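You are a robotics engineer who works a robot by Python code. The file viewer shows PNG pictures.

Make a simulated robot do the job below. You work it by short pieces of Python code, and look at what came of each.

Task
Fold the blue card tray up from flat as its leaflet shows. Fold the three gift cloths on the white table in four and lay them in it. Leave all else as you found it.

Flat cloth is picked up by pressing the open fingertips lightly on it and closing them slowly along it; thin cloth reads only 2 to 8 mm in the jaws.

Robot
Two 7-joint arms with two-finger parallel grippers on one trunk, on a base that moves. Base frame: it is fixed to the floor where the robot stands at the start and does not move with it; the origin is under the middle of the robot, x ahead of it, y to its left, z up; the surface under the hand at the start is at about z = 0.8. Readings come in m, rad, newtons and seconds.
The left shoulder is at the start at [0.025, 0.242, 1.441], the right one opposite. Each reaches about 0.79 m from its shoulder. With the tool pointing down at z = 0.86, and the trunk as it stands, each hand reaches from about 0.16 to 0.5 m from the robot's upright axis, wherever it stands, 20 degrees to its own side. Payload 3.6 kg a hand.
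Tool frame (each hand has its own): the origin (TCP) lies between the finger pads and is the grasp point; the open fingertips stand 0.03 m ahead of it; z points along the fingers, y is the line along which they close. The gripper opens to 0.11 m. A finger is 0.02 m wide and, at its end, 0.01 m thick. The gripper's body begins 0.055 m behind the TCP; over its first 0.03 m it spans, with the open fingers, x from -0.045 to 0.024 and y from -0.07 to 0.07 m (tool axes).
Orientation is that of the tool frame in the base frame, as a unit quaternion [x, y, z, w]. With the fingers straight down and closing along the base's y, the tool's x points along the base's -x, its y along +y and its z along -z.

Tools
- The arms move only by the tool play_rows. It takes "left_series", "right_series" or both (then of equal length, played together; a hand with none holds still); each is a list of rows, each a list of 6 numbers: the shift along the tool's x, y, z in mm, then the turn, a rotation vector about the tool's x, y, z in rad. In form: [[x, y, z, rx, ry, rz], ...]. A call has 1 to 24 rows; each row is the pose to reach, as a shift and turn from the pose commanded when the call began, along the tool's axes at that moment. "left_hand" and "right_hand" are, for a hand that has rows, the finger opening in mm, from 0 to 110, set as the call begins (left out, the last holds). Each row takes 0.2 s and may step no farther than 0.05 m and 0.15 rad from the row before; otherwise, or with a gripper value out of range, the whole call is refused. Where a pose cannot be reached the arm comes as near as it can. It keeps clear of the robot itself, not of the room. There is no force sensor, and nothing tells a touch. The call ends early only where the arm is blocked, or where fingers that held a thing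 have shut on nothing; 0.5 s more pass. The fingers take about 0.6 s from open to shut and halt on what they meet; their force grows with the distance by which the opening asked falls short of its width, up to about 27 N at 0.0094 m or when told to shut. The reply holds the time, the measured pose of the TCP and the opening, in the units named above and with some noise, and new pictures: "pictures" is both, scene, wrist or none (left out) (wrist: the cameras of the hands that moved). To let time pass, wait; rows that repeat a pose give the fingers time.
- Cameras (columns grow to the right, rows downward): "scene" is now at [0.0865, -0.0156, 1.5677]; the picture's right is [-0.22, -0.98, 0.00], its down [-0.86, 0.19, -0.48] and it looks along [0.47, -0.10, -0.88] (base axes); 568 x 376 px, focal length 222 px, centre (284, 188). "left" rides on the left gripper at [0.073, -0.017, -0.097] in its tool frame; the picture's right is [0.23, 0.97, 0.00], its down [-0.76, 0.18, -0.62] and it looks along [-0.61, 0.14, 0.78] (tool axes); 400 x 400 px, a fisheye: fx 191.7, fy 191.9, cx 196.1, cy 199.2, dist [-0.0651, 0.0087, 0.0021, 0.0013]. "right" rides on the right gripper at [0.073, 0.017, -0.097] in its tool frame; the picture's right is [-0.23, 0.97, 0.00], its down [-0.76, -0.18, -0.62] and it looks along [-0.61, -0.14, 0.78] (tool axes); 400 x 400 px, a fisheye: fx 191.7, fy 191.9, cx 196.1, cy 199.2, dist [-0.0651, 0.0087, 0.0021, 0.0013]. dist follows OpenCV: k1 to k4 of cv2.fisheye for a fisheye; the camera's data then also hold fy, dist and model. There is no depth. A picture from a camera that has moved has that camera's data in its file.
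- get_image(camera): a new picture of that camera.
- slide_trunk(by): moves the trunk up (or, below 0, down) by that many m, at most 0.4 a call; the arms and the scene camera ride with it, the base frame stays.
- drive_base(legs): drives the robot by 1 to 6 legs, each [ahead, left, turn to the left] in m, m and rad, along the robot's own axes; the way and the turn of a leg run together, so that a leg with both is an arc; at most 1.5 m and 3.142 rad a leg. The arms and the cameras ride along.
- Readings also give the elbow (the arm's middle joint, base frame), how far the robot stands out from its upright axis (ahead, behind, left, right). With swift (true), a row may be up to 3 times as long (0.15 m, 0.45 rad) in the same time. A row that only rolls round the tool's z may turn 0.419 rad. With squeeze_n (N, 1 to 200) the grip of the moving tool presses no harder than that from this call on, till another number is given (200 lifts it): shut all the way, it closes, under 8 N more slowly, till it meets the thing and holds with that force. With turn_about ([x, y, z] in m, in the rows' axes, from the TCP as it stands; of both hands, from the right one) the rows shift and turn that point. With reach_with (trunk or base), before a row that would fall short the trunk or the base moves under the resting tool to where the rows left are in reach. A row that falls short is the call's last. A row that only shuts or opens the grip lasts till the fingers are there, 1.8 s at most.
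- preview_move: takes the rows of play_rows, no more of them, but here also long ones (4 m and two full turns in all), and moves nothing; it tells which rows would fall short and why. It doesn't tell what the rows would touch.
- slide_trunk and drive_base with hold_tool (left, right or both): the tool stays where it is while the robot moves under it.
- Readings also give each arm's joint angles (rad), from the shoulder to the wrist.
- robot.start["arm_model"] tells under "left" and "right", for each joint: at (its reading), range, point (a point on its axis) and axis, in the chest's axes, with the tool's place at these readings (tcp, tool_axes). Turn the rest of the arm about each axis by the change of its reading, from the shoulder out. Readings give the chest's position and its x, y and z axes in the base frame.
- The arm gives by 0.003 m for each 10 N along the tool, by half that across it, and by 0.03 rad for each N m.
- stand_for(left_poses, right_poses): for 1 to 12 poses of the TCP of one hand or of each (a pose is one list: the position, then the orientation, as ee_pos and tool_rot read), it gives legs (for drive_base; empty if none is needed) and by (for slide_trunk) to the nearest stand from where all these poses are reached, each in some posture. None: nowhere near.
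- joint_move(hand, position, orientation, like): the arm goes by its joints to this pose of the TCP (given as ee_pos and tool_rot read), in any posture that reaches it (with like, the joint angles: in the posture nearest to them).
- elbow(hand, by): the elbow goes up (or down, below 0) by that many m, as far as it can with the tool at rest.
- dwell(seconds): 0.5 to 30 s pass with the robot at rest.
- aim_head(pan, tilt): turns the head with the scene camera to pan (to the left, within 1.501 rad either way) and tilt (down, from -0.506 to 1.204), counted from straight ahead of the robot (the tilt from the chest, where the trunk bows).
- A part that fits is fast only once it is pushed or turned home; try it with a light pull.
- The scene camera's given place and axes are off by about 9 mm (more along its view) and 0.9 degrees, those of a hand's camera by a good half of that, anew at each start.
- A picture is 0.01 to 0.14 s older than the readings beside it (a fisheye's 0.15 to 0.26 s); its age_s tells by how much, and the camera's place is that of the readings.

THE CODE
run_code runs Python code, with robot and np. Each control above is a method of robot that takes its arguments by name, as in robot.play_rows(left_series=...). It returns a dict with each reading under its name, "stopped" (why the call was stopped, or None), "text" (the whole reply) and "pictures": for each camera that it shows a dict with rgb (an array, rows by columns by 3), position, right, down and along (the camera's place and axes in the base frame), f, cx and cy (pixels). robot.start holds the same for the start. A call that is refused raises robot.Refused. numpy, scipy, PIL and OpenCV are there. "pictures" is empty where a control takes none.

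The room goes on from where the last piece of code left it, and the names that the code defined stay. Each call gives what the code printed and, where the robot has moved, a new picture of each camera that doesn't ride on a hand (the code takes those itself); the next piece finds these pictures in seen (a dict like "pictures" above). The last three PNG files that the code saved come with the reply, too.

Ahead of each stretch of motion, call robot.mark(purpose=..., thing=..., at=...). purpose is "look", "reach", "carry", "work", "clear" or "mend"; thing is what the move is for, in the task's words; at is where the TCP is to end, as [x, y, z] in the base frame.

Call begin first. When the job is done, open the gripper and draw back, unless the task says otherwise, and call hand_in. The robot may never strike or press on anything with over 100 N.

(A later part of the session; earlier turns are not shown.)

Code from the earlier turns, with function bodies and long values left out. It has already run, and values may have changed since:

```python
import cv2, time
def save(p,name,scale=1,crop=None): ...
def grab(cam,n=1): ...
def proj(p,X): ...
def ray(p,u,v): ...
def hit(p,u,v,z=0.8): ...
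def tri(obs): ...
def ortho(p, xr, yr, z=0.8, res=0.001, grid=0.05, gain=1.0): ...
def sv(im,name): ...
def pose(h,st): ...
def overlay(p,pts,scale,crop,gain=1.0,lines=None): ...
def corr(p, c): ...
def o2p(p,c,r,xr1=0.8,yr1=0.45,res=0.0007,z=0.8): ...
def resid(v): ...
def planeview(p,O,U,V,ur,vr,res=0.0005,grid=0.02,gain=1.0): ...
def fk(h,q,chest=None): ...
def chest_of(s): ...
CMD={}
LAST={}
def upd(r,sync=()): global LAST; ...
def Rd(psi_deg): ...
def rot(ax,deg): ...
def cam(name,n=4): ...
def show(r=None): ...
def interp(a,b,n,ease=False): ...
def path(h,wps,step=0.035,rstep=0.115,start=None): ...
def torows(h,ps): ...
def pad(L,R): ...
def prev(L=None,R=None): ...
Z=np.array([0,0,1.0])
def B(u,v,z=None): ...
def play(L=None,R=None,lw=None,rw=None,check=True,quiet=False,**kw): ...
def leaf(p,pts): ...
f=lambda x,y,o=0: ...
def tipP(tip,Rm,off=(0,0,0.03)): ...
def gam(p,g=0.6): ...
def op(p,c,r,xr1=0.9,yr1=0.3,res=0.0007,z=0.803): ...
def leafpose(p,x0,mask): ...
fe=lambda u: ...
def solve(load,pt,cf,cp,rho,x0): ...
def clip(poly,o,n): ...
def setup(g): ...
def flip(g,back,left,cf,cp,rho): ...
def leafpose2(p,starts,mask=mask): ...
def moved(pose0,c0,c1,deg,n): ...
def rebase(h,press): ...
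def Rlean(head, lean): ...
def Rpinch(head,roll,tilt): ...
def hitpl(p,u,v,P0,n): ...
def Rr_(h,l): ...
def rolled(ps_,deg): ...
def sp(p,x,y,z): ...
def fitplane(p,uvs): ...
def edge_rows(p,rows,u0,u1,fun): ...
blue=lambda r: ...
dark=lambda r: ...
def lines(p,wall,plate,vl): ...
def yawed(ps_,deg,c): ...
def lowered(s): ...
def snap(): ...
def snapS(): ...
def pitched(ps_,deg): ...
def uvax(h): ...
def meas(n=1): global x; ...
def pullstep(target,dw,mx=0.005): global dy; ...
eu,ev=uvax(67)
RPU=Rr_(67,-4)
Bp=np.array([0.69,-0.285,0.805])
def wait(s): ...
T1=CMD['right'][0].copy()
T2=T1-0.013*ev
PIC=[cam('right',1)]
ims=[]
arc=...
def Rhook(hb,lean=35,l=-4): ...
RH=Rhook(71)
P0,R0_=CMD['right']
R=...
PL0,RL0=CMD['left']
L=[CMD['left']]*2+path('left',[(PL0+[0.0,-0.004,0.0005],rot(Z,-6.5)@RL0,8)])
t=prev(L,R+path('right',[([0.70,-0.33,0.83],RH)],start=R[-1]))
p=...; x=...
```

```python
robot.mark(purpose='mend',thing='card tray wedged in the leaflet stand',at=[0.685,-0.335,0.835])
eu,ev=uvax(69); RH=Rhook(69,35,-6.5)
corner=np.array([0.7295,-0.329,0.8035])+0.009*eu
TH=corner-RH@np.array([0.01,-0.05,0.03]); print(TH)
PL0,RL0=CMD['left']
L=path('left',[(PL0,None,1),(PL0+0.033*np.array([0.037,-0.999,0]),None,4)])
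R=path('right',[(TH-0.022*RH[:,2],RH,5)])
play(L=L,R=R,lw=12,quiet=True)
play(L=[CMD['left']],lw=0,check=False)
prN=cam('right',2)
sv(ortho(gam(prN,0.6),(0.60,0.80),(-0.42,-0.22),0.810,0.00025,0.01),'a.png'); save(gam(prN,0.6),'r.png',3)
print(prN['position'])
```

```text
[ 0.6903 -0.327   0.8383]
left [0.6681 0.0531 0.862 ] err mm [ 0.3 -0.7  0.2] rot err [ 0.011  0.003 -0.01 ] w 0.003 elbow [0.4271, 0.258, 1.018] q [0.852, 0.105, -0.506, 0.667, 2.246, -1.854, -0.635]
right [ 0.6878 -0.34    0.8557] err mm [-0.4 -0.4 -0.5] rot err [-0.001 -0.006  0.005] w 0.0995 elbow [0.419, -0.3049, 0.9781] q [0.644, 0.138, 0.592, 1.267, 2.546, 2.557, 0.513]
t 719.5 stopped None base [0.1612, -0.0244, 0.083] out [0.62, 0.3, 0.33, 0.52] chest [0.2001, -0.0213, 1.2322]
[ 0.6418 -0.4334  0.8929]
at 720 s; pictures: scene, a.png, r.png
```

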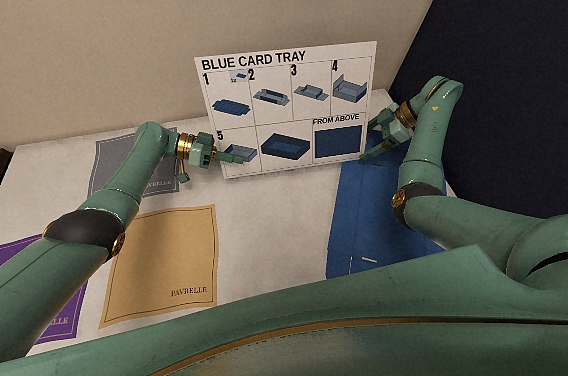

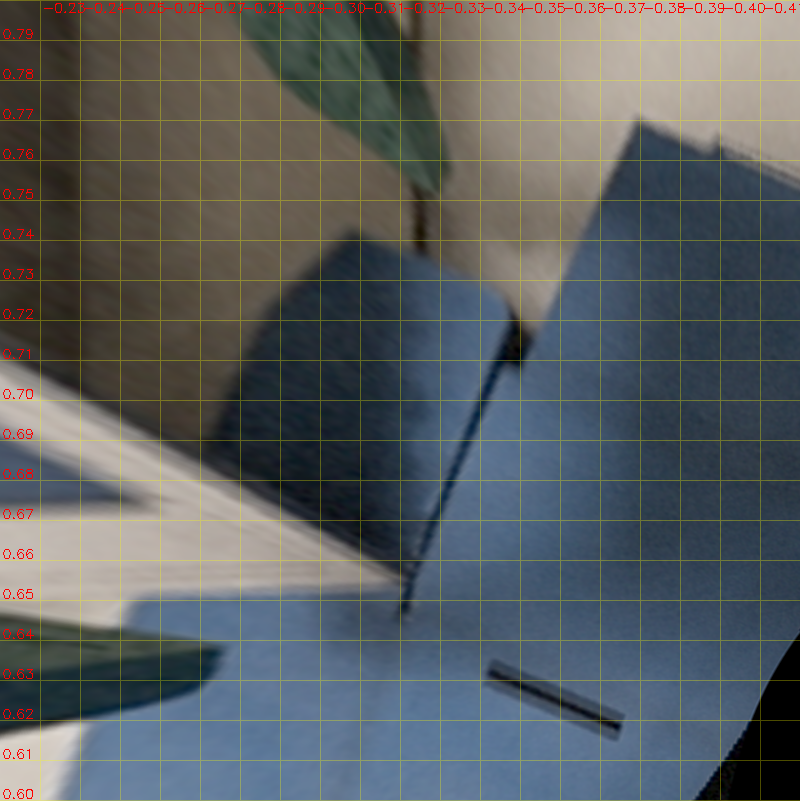

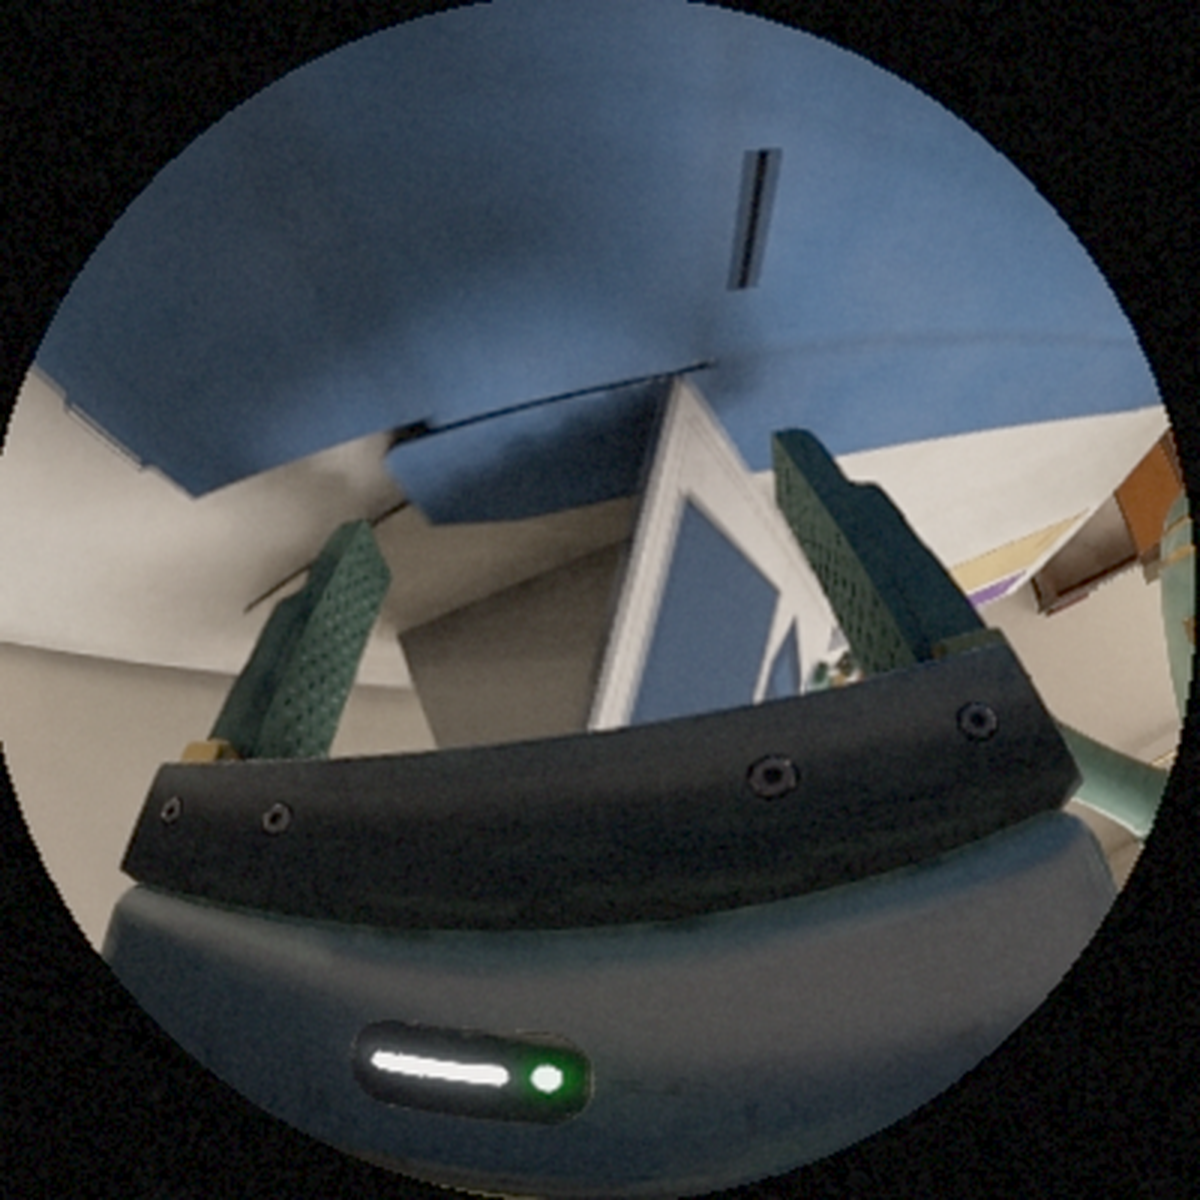

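```python
TH2=TH+np.array([-0.003,-0.009,0])
play(R=path('right',[(TH2-0.012*RH[:,2],RH,1),(TH2,RH,2)]),check=False)
pr0=cam('right',1)
try:
    play(R=[CMD['right']],rw=0,squeeze_n=22,check=False)
    for i in range(4):
        wait(2.5); print(round(LAST['t'],1),LAST['right_width'],(pose('left',LAST)[0]-CMD['left'][0])*1000,(pose('right',LAST)[0]-CMD['right'][0])*1000)
except RuntimeError as ex: print(ex)
prN=cam('right',1)
sv(np.hstack([ortho(gam(q,0.6),(0.60,0.78),(-0.40,-0.24),0.810,0.0003,0.01) for q in (pr0,prN)]),'a.png'); save(gam(prN,0.6),'r.png',3)
```

```text
left [0.6678 0.0535 0.8619] err mm [-0.  -0.3  0.1] rot err [ 0.006  0.002 -0.004] w 0.003 elbow [0.4271, 0.258, 1.0169] q [0.848, 0.105, -0.501, 0.665, 2.248, -1.85, -0.642]
right [ 0.6869 -0.3376  0.8391] err mm [-0.4 -1.6  0.8] rot err [-0.002 -0.011  0.003] w 0.0995 elbow [0.4191, -0.296, 0.9771] q [0.648, 0.105, 0.639, 1.234, 2.545, 2.48, 0.517]
t 723.9 stopped None base [0.1612, -0.0244, 0.082] out [0.62, 0.3, 0.33, 0.52] chest [0.1995, -0.0212, 1.2323]
left [0.6685 0.0577 0.864 ] err mm [0.7 3.9 2.2] rot err [-0.002 -0.01   0.001] w 0.003 elbow [0.4262, 0.26, 1.0171] q [0.846, 0.112, -0.494, 0.672, 2.253, -1.852, -0.649]
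right [ 0.6864 -0.3402  0.8427] err mm [-0.9 -4.2  4.4] rot err [ 0.002 -0.003  0.004] w 0.0683 elbow [0.421, -0.3011, 0.9789] q [0.654, 0.12, 0.632, 1.22, 2.543, 2.501, 0.51]
t 729.3 stopped None base [0.1612, -0.0244, 0.083] out [0.62, 0.3, 0.33, 0.52] chest [0.1985, -0.0203, 1.2323]
731.9 0.0109 [4.279 1.467 1.   ] [-1.739  -1.2163  2.1111]
734.5 0.0054 [4.579 3.667 0.5  ] [-2.339  -3.4163  1.8111]
737.1 0.0041 [4.779 4.367 0.9  ] [-2.439  -4.3163  2.1111]
739.6 0.0 [4.379 4.867 0.5  ] [-1.739  -4.7163  1.5111]
at 740 s; pictures: scene, a.png, r.png
```

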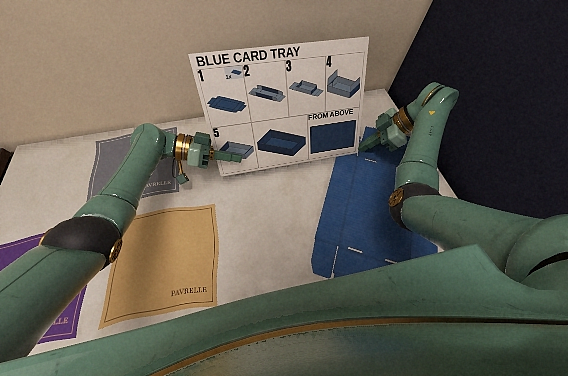

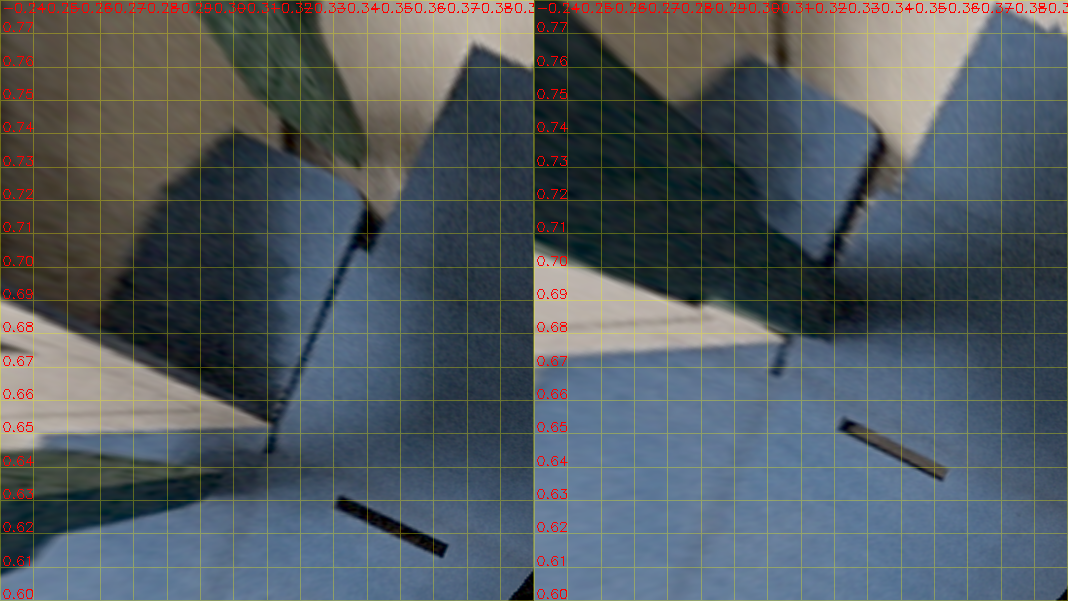

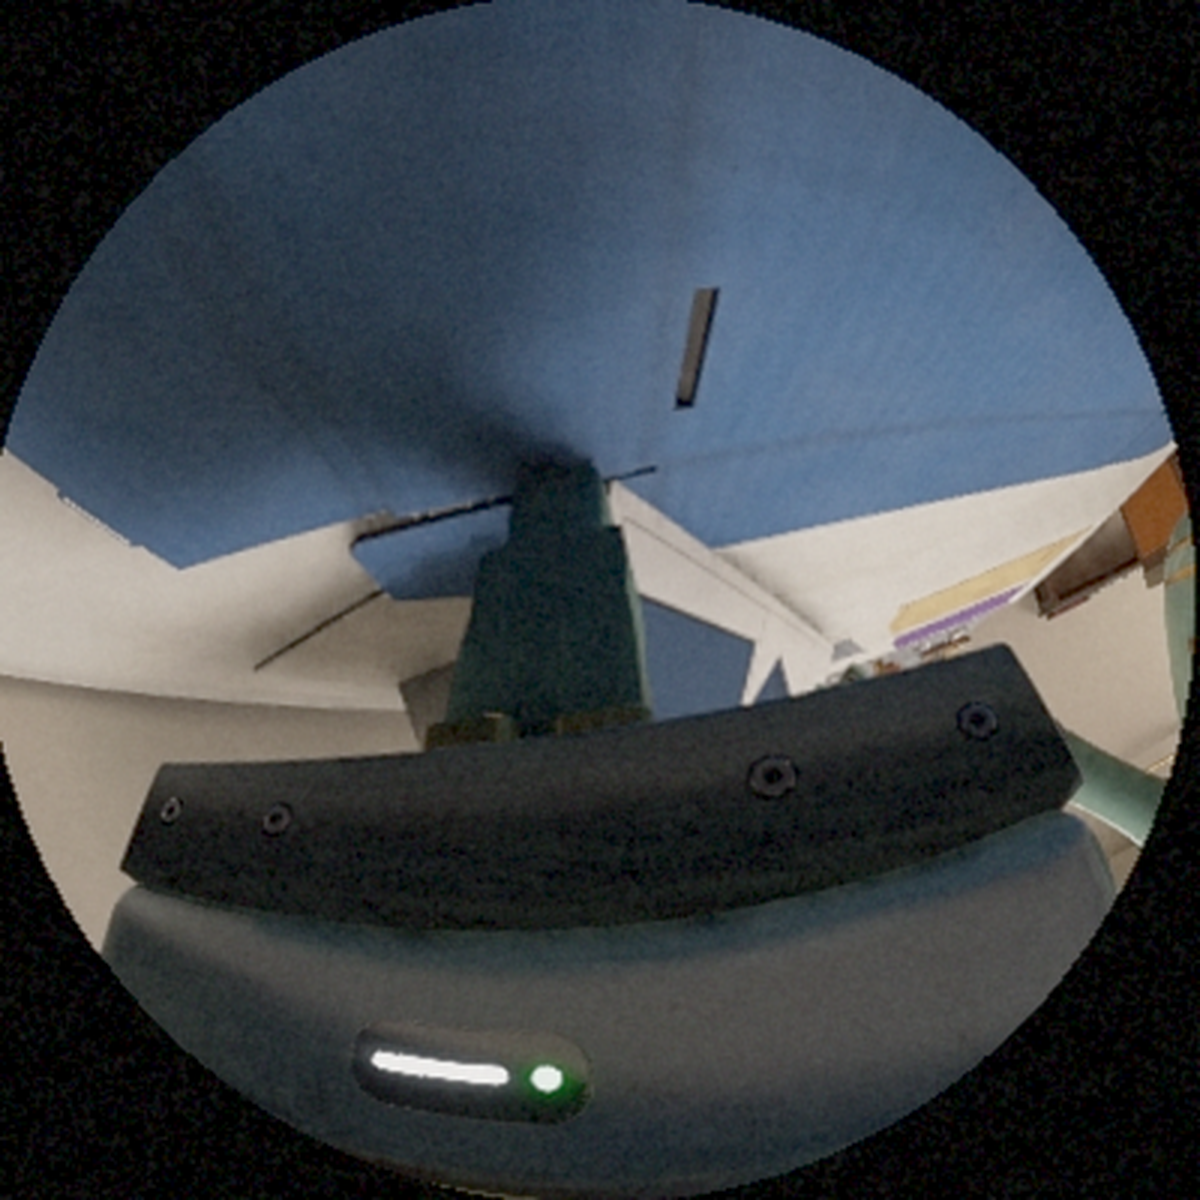

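```python
play(R=path('right',[(TH2-0.016*RH[:,2]+[0,-0.004,0],RH,2)]),check=False,quiet=True)
eu,ev=uvax(65); RH=Rhook(65,35,-8)
play(R=path('right',[(TH2-0.024*RH[:,2]+[0.018,0.006,0],RH,3)]),rw=104,squeeze_n=200,check=False)
prN=cam('right',1); p,hb,hl,n=meas(); print(hb,hl,hb-hl)
sv(ortho(gam(prN,0.6),(0.60,0.80),(-0.42,-0.22),0.810,0.00025,0.01),'a.png')
sv(ortho(gam(p,0.7),(0.3,0.80),(-0.58,0.16),0.805,0.0006,0.02),'b.png')
```

```text
left [0.6658 0.0602 0.8631] err mm [-2.   6.4  1.3] rot err [-0.007 -0.003 -0.044] w 0.0034 elbow [0.4331, 0.2571, 1.0229] q [0.874, 0.101, -0.499, 0.611, 2.286, -1.92, -0.656]
right [ 0.7025 -0.3521  0.8575] err mm [-0.1 -8.3 -0.3] rot err [-0.011 -0.013  0.022] w 0.1028 elbow [0.4329, -0.3121, 0.9901] q [0.705, 0.159, 0.614, 1.176, 2.552, 2.498, 0.56]
t 744.8 stopped None base [0.1612, -0.0244, 0.083] out [0.62, 0.3, 0.33, 0.53] chest [0.2002, -0.0211, 1.2317]
56.130327593758786 -1.6830588200609764 57.813386413819764
at 745 s; pictures: scene, a.png, b.png
```

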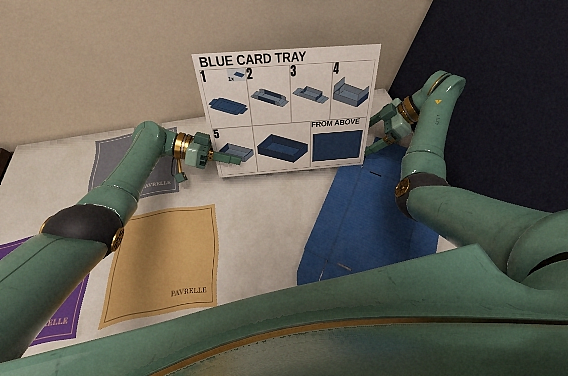

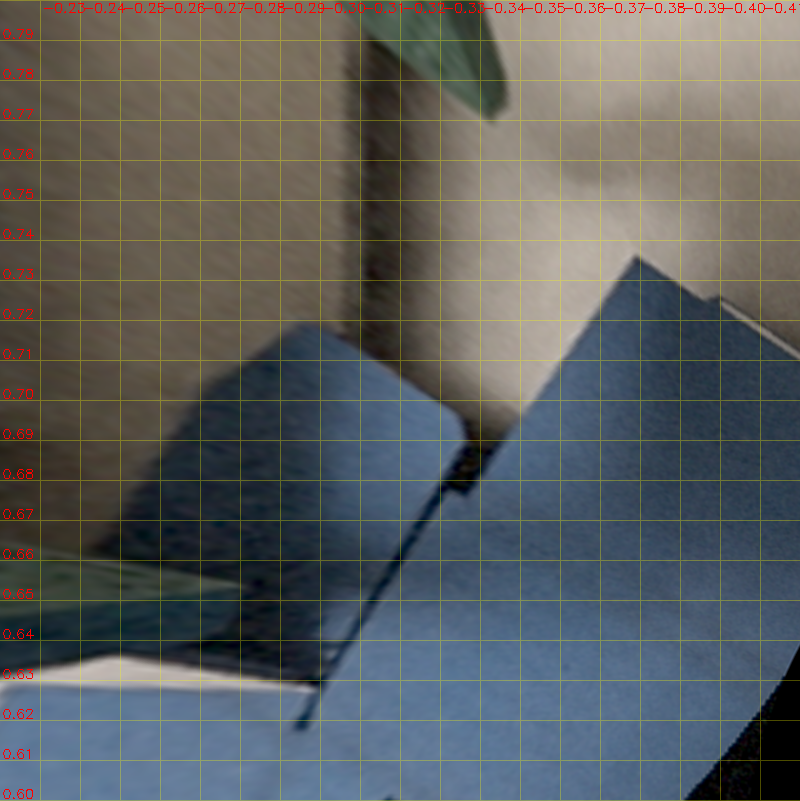

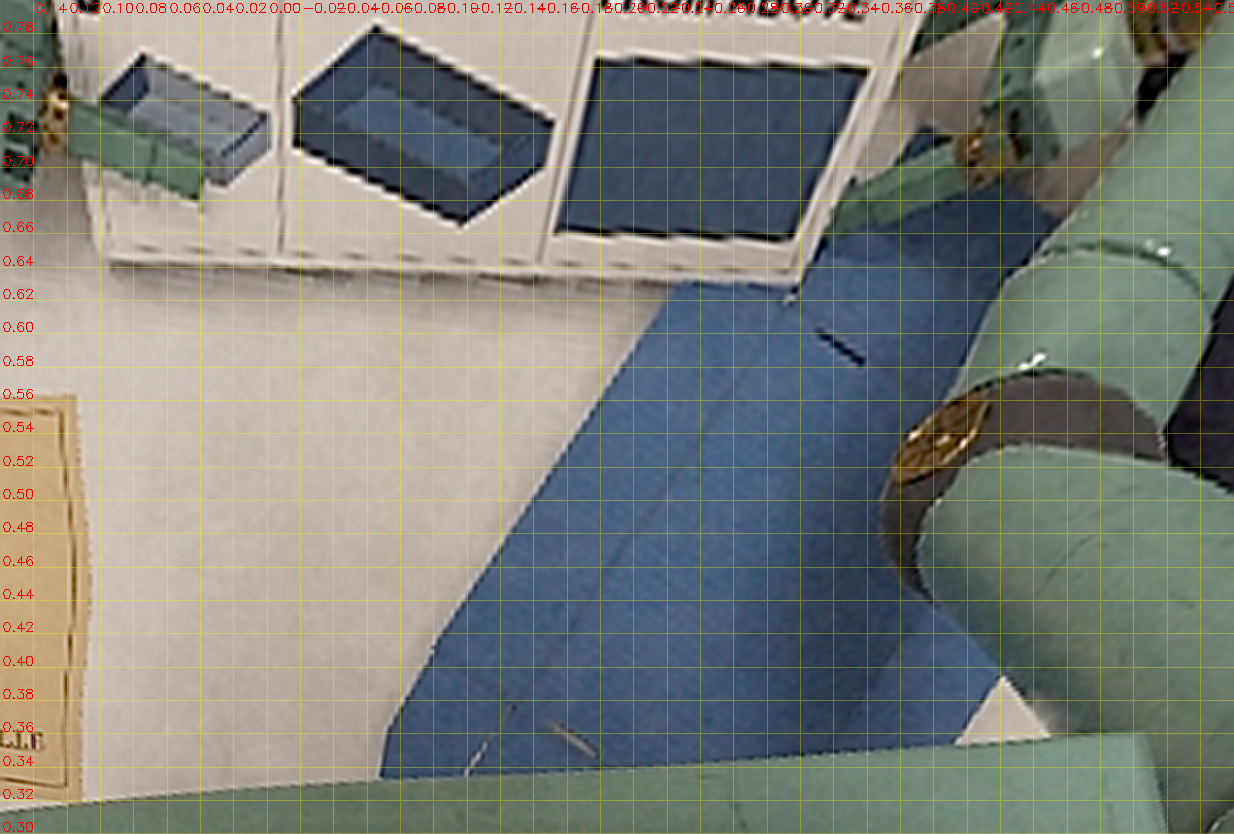

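```python
P0=CMD['right'][0]; RH=Rhook(58,35,-8)
play(R=path('right',[(P0+[0,-0.022,0.002],None,2),(np.array([0.668,-0.352,0.858]),RH,3)]),check=True)
prN=cam('right',1); p,hb,hl,n=meas(); print(hb,hl,hb-hl)
sv(ortho(gam(prN,0.6),(0.58,0.78),(-0.42,-0.22),0.810,0.00025,0.01),'a.png'); save(gam(prN,0.6),'r.png',2)
```

```text
left [0.6641 0.0592 0.8631] err mm [-3.7  5.4  1.3] rot err [ 0.002  0.    -0.068] w 0.006 elbow [0.4362, 0.255, 1.0259] q [0.892, 0.093, -0.508, 0.585, 2.29, -1.946, -0.653]
right [ 0.6682 -0.358   0.8572] err mm [ 0.2 -6.  -0.8] rot err [-0.014 -0.008  0.01 ] w 0.1025 elbow [0.3982, -0.299, 0.9639] q [0.569, 0.106, 0.668, 1.419, 2.525, 2.578, 0.613]
t 749.6 stopped None base [0.1612, -0.0244, 0.083] out [0.62, 0.3, 0.33, 0.53] chest [0.2001, -0.0211, 1.2317]
51.17376436120778 -5.7471010005998915 56.92086536180767
at 750 s; pictures: scene, a.png, r.png
```

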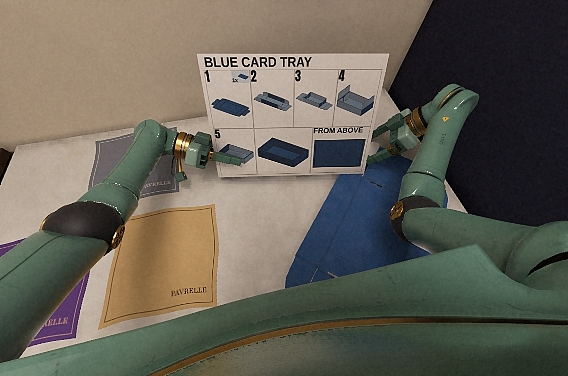

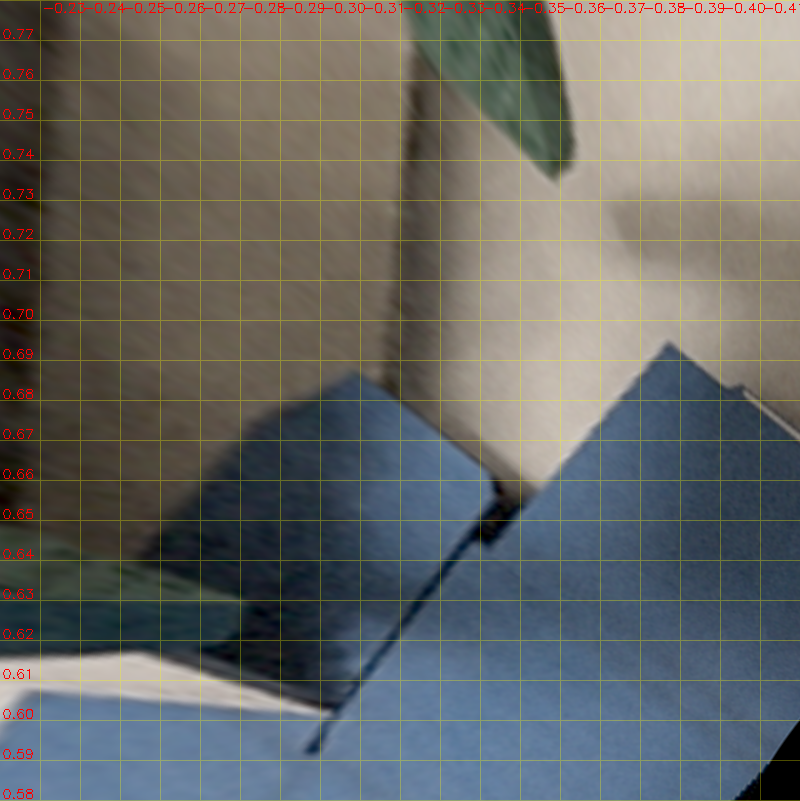

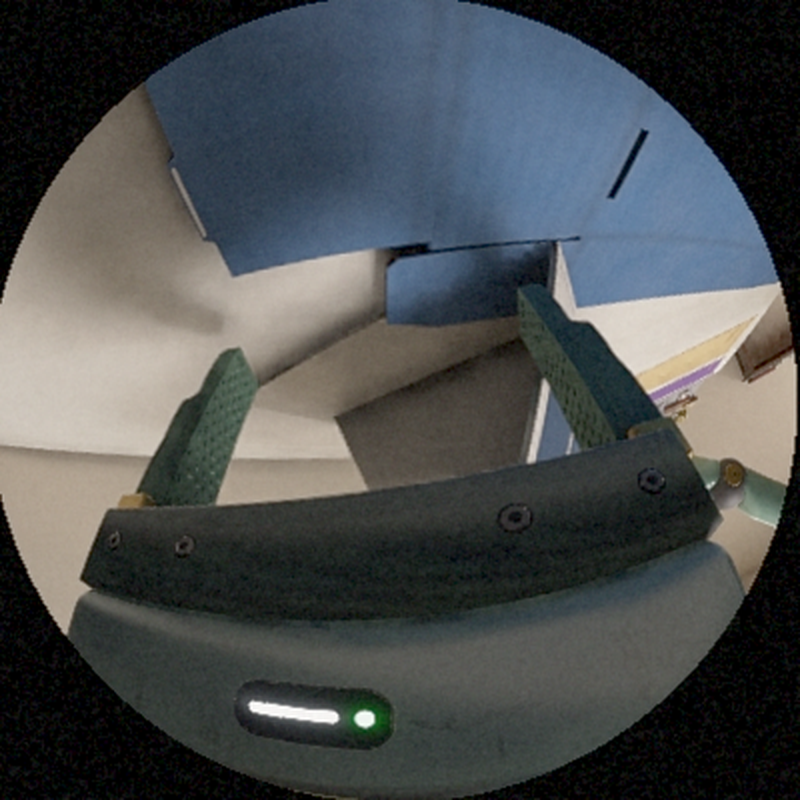

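```python
import time, inspect
robot.mark(purpose='clear',thing='leaflet',at=[0.655,-0.395,0.862])
P,Rm=CMD['right']
Rr=path('right',[(P+np.array([0,-0.02,0.0]),None,2),(np.array([0.655,-0.395,0.862]),None,2)])
play(None,Rr)
p=cam('scene',2); save(p,'s.png',2)
```

```text
left [0.6671 0.0534 0.8632] err mm [-0.7 -0.4  1.4] rot err [-0.013 -0.003 -0.01 ] w 0.003 elbow [0.4282, 0.2573, 1.017] q [0.852, 0.101, -0.494, 0.649, 2.265, -1.868, -0.654]
right [ 0.6546 -0.3956  0.8619] err mm [-0.4 -0.6 -0.1] rot err [ 0.002 -0.006  0.   ] w 0.1044 elbow [0.3919, -0.3289, 0.966] q [0.548, 0.201, 0.691, 1.386, 2.559, 2.642, 0.55]
t 751.2 stopped None base [0.1612, -0.0244, 0.083] out [0.62, 0.3, 0.33, 0.57] chest [0.1996, -0.021, 1.2317]
at 752 s; pictures: scene, s.png
```

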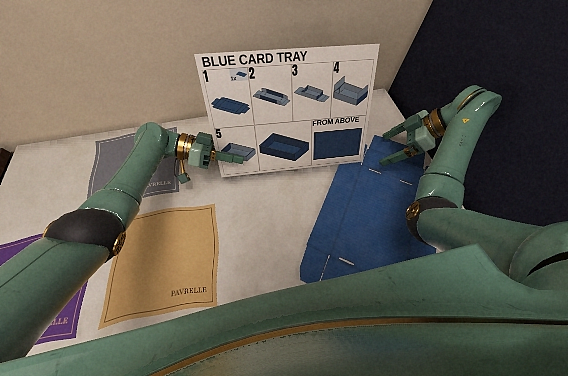

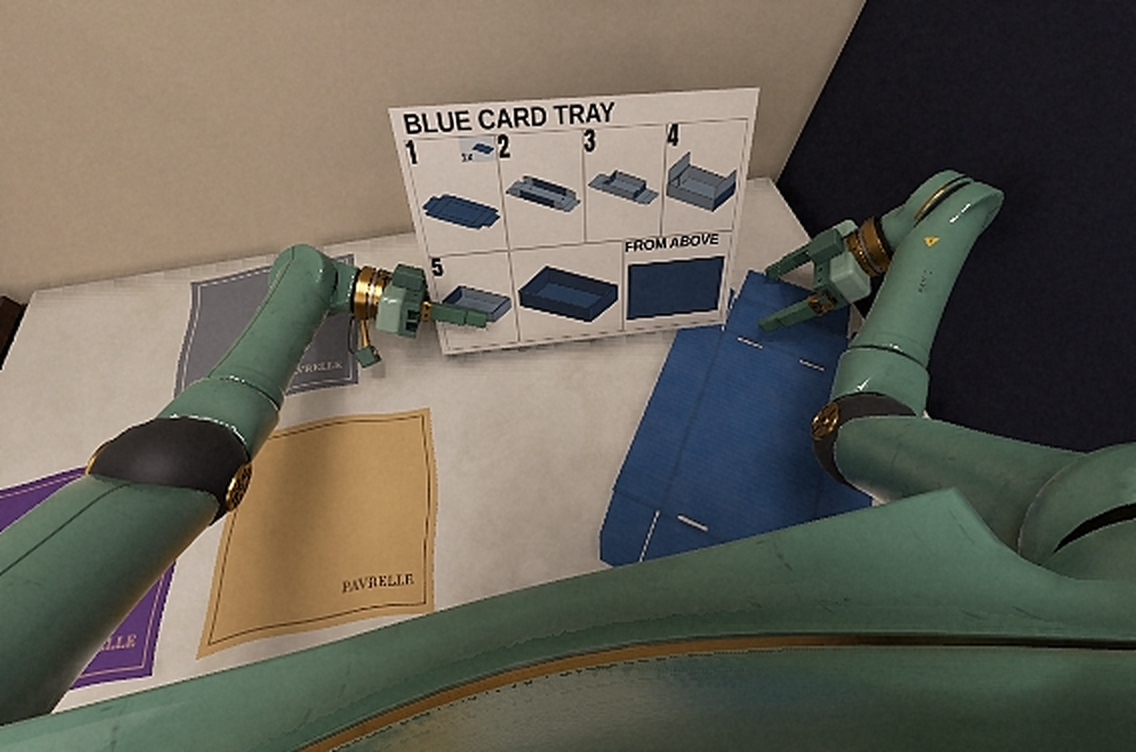

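```python
pr=cam('right',1); save(pr,'r.png',2)
p,hb,hl,n=meas(1); print(hb,hl,n,x)
sv(ortho(p,(0.28,0.78),(-0.55,0.05),0.803,0.0007,0.05),'o.png')
```

```text
56.57156419600621 0.5003454327399557 60 [-0.0257 -0.0062  0.0008 -0.0148  0.0203 -0.0576  1.0419 -2.3409]
at 755 s; pictures: r.png, o.png
```

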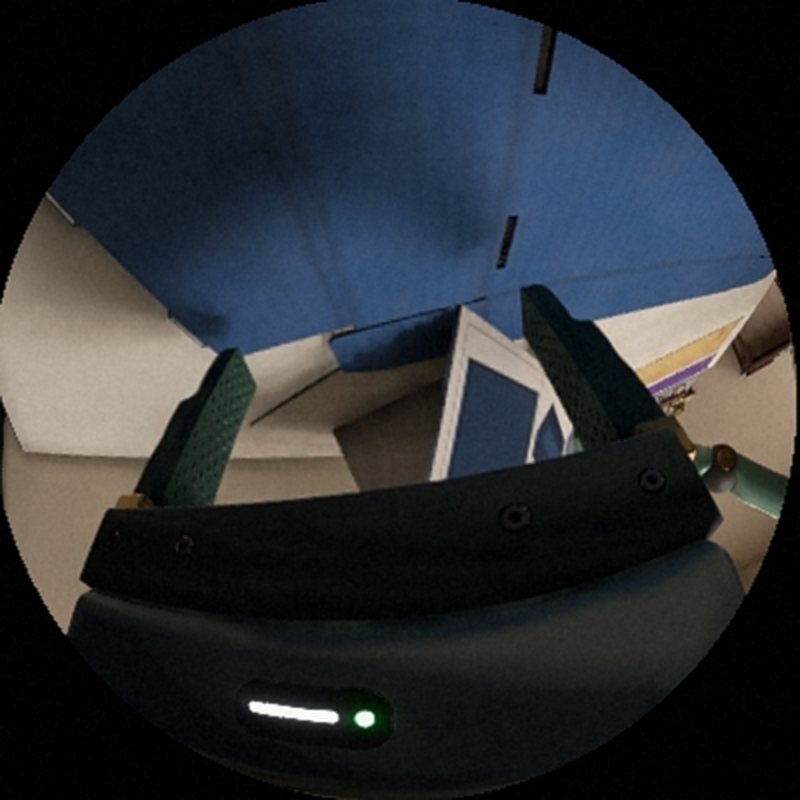

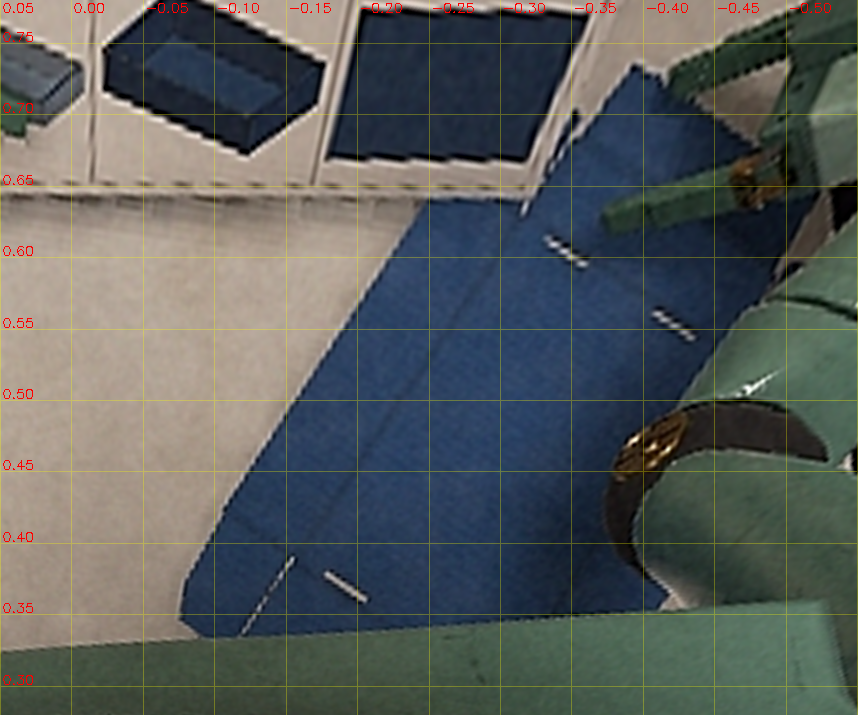

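```python
im=pr['rgb'][120:240,110:290]
im=cv2.resize(im,None,fx=6,fy=6,interpolation=cv2.INTER_CUBIC)
im=(255*(im/255.)**0.6).astype(np.uint8); sv(im,'r2.png')
o=ortho(pr,(0.56,0.78),(-0.44,-0.20),0.805,0.00027,0.02); o=(255*(o/255.)**0.6).astype(np.uint8); sv(o,'o2.png')
print(pr['position'])
```

```text
[ 0.5939 -0.4798  0.8987]
at 755 s; pictures: r2.png, o2.png
```

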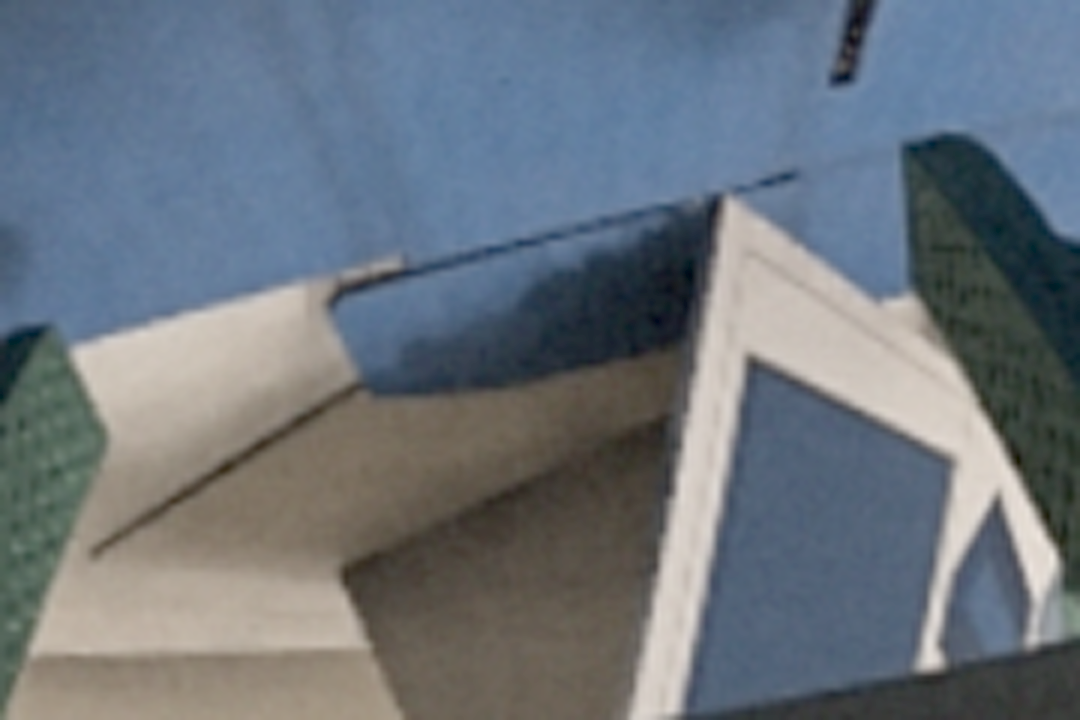

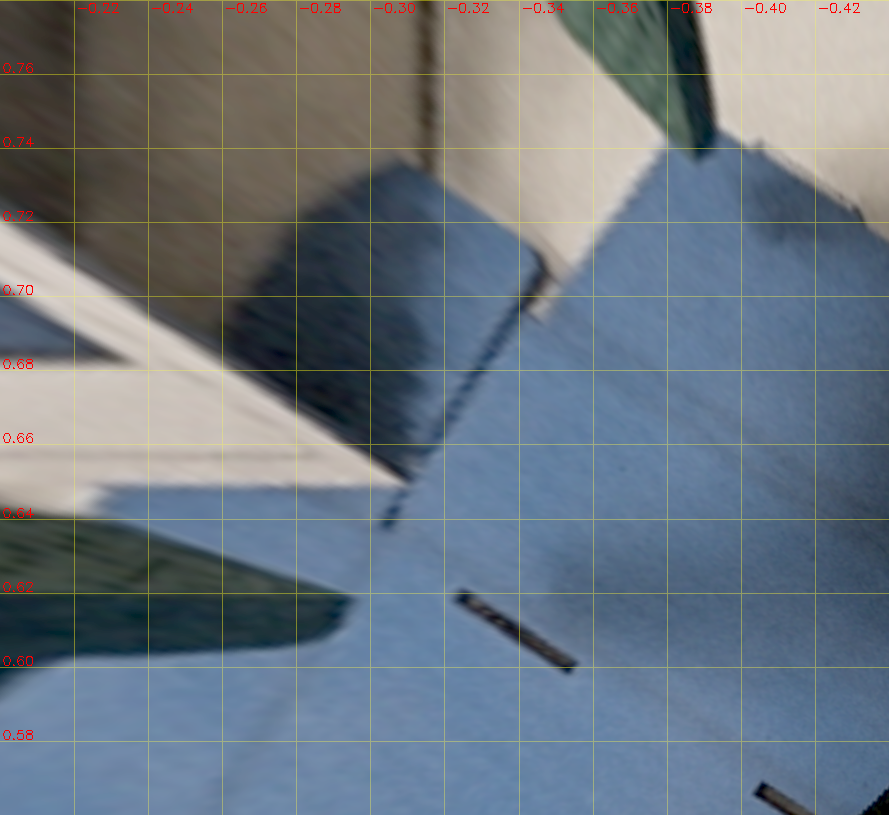

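```python
hb=57.5; eu,ev=uvax(hb)
RH=Rhook(hb,38,-8)
H=np.array([0.7235,-0.3355,0.804])
offc=np.array([0.010,-0.052,0.030])
Pend=tipP(H+[0,0,0.012],RH,offc)
print(Pend, 'near tip corners',[np.round(Pend+RH@np.array([sx,0.052,0.03]),4) for sx in(0.01,-0.01)])
Pmid=Pend-0.045*ev+[0,0,0.008]
Rr=path('right',[(Pmid,RH,3),(Pend,RH,3)])
print(prev(None,Rr))
robot.mark(purpose='reach',thing='blue card tray',at=list(Pend))
play(None,Rr[:3],rw=104)
pr2=cam('right',1); save(pr2,'r.png',2)
o=ortho(pr2,(0.56,0.78),(-0.44,-0.20),0.805,0.00027,0.02); o=(255*(o/255.)**0.6).astype(np.uint8); sv(o,'o2.png')
```

```text
[ 0.6756 -0.3226  0.8513] near tip corners [array([ 0.6319, -0.2877,  0.8274]), array([ 0.6403, -0.2744,  0.8397])]
every row is in reach
left [0.6673 0.0537 0.8623] err mm [-0.5 -0.1  0.5] rot err [-0.009 -0.004 -0.008] w 0.003 elbow [0.4271, 0.258, 1.0169] q [0.85, 0.103, -0.496, 0.658, 2.258, -1.861, -0.653]
right [ 0.651  -0.3613  0.8586] err mm [-0.4 -0.7 -0.7] rot err [ 0.006 -0.002  0.   ] w 0.1044 elbow [0.3841, -0.3001, 0.956] q [0.52, 0.103, 0.714, 1.473, 2.553, 2.642, 0.567]
t 759.2 stopped None base [0.1612, -0.0244, 0.083] out [0.62, 0.3, 0.33, 0.54] chest [0.1997, -0.0209, 1.2317]
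at 759 s; pictures: scene, r.png, o2.png
```

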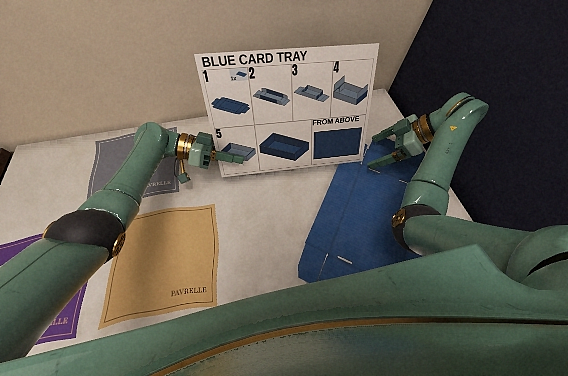

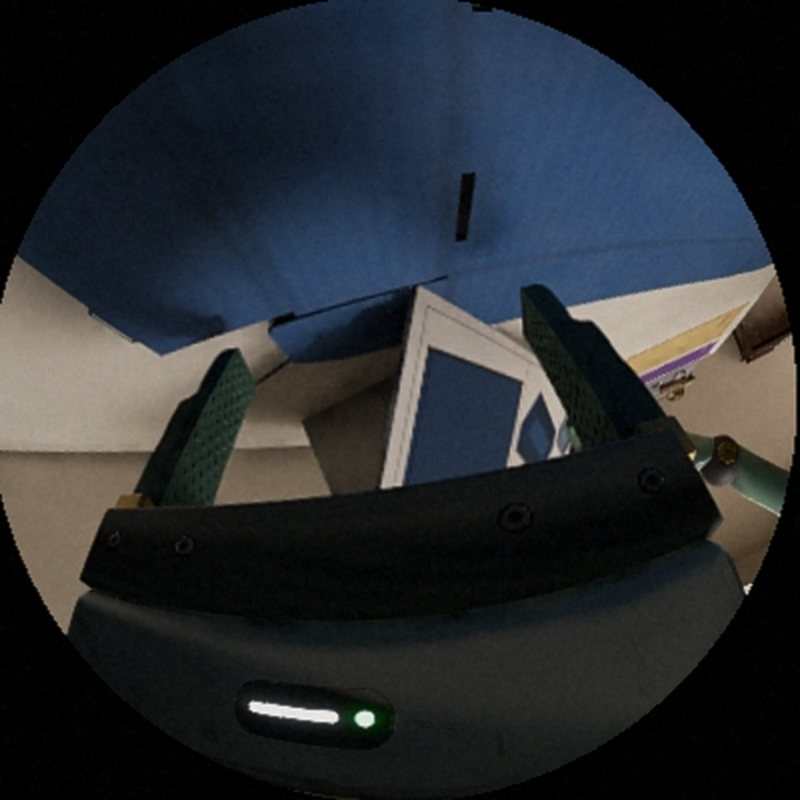

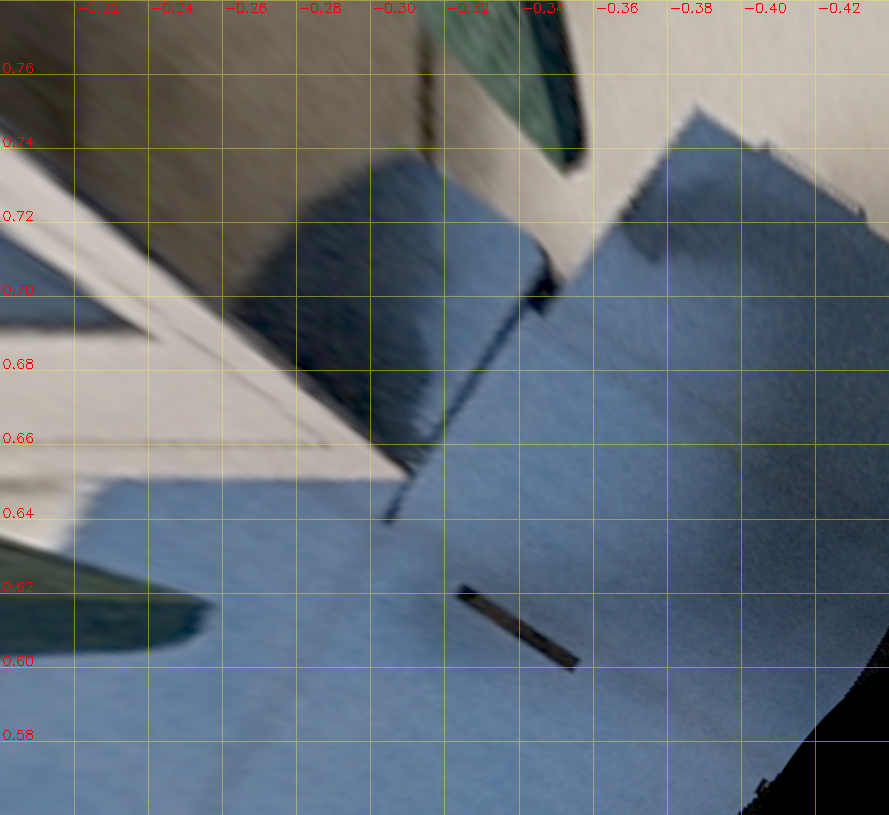

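```python
H=np.array([0.7315,-0.339,0.804])
P1=tipP(H+[0,0,0.010],RH,offc); P2=tipP(H+[0,0,-0.003],RH,offc)
Rr=path('right',[(P1,RH,3),(P2,RH,3)])
robot.mark(purpose='reach',thing='blue card tray',at=list(P2))
play(None,Rr)
pr3=cam('right',1); save(pr3,'r.png',2)
o=ortho(pr3,(0.56,0.78),(-0.44,-0.20),0.805,0.00027,0.02); o=(255*(o/255.)**0.6).astype(np.uint8); sv(o,'o2.png')
```

```text
left [0.6668 0.0537 0.8625] err mm [-1.  -0.1  0.7] rot err [-0.005 -0.008 -0.007] w 0.003 elbow [0.4272, 0.257, 1.017] q [0.848, 0.103, -0.496, 0.658, 2.253, -1.855, -0.658]
right [ 0.6829 -0.3271  0.8397] err mm [-0.7 -1.   3.4] rot err [ 0.001 -0.014  0.   ] w 0.1041 elbow [0.4101, -0.2669, 0.9689] q [0.62, 0.0, 0.763, 1.354, 2.545, 2.429, 0.649]
t 761.0 stopped None base [0.1612, -0.0244, 0.083] out [0.62, 0.3, 0.33, 0.51] chest [0.1987, -0.0205, 1.2327]
at 761 s; pictures: scene, r.png, o2.png
```

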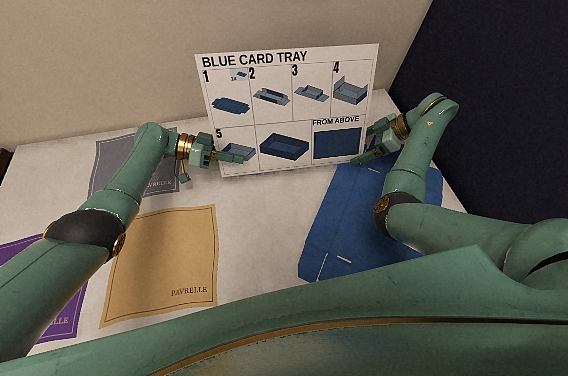

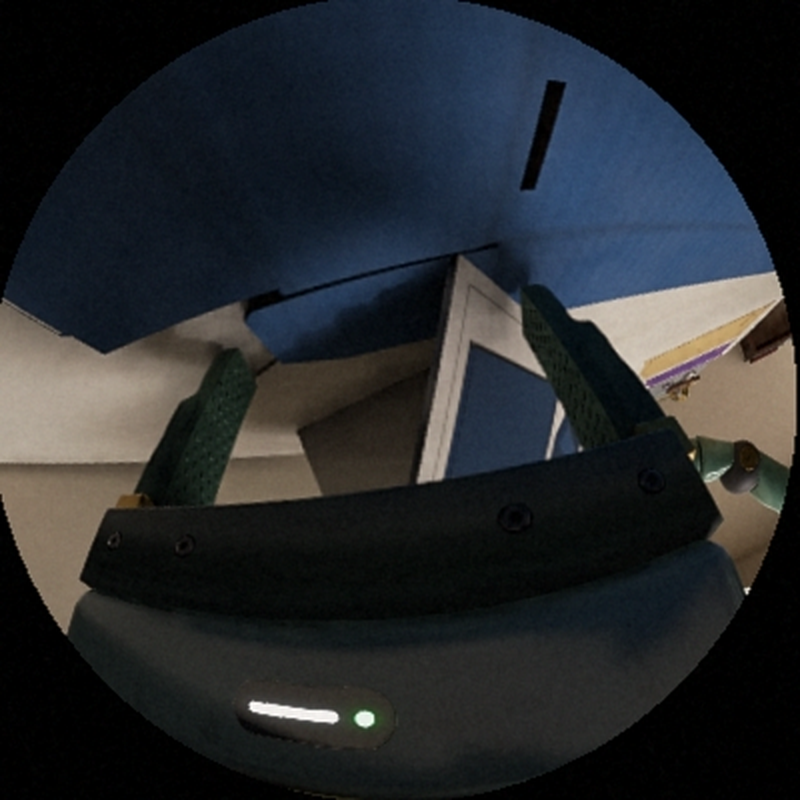

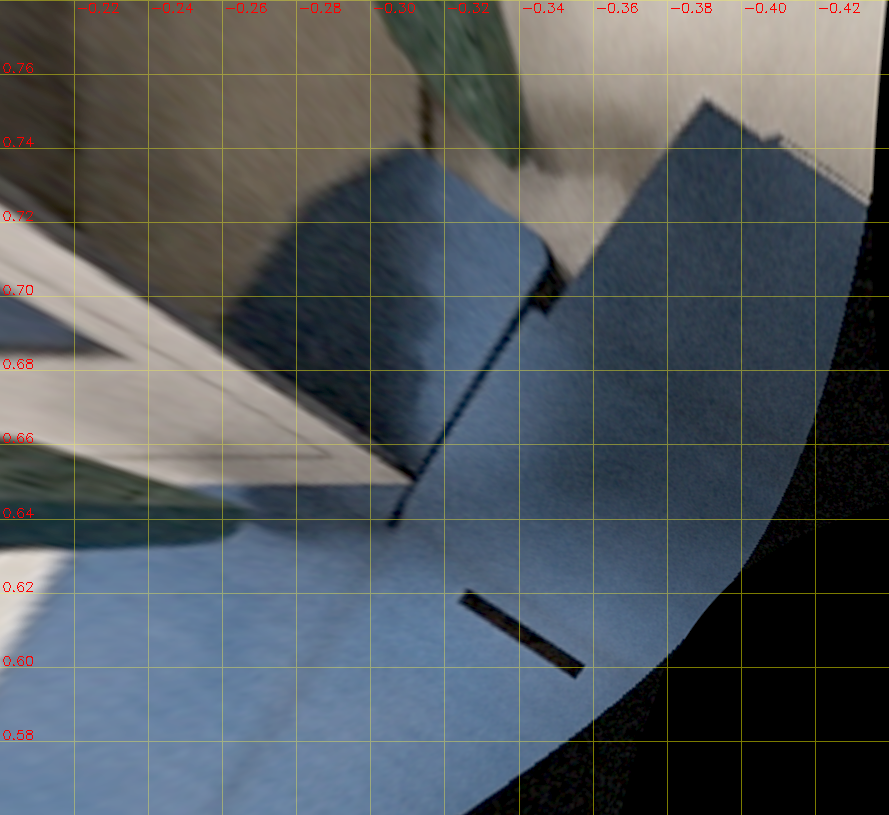

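```python
def tick():
    a=robot.get_image(camera='right'); time.sleep(0.7); b=robot.get_image(camera='right')
    return a.get('t'),b.get('t')
print('clock',tick())
P3=P2+np.array([0,0,-0.003])+0.002*ev
robot.mark(purpose='work',thing='blue card tray',at=list(P3))
r=play(None,path('right',[(P3,RH,2)]),quiet=True)
r=play(None,path('right',[(P3+0.001*ev,RH,6)]),rw=20,squeeze_n=18)
for i in range(4):
    r=wait(1.5); print(r['t'],r['right_width'],np.round((pose('right',r)[0]-CMD['right'][0])*1000,1),np.round((pose('left',r)[0]-CMD['left'][0])*1000,1))
pr4=cam('right',1); save(pr4,'r.png',2)
o=ortho(pr4,(0.56,0.78),(-0.44,-0.20),0.805,0.00027,0.02); o=(255*(o/255.)**0.6).astype(np.uint8); sv(o,'o2.png')
print('clock',tick())
```

```text
clock (None, None)
left [0.6682 0.0576 0.863 ] err mm [0.4 3.8 1.2] rot err [-0.001 -0.013  0.005] w 0.003 elbow [0.4249, 0.2598, 1.0159] q [0.843, 0.112, -0.494, 0.674, 2.25, -1.847, -0.654]
right [ 0.6841 -0.3281  0.8386] err mm [-1.1 -4.5  5.3] rot err [ 0.    -0.008  0.006] w 0.0783 elbow [0.4119, -0.2689, 0.97] q [0.628, 0.005, 0.764, 1.339, 2.539, 2.428, 0.646]
t 772.1 stopped None base [0.1612, -0.0244, 0.083] out [0.62, 0.3, 0.33, 0.51] chest [0.1986, -0.0205, 1.2323]
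773.7 0.0784 [-1.1 -4.4  5.3] [0.3 3.7 1.2]
775.3 0.0783 [-1.2 -4.4  5.2] [0.2 3.7 1.1]
776.9 0.0782 [-1.1 -4.5  5.2] [0.4 3.6 1.2]
778.5 0.0782 [-1.2 -4.4  5.3] [0.2 3.7 1.1]
clock (None, None)
at 780 s; pictures: scene, r.png, o2.png
```

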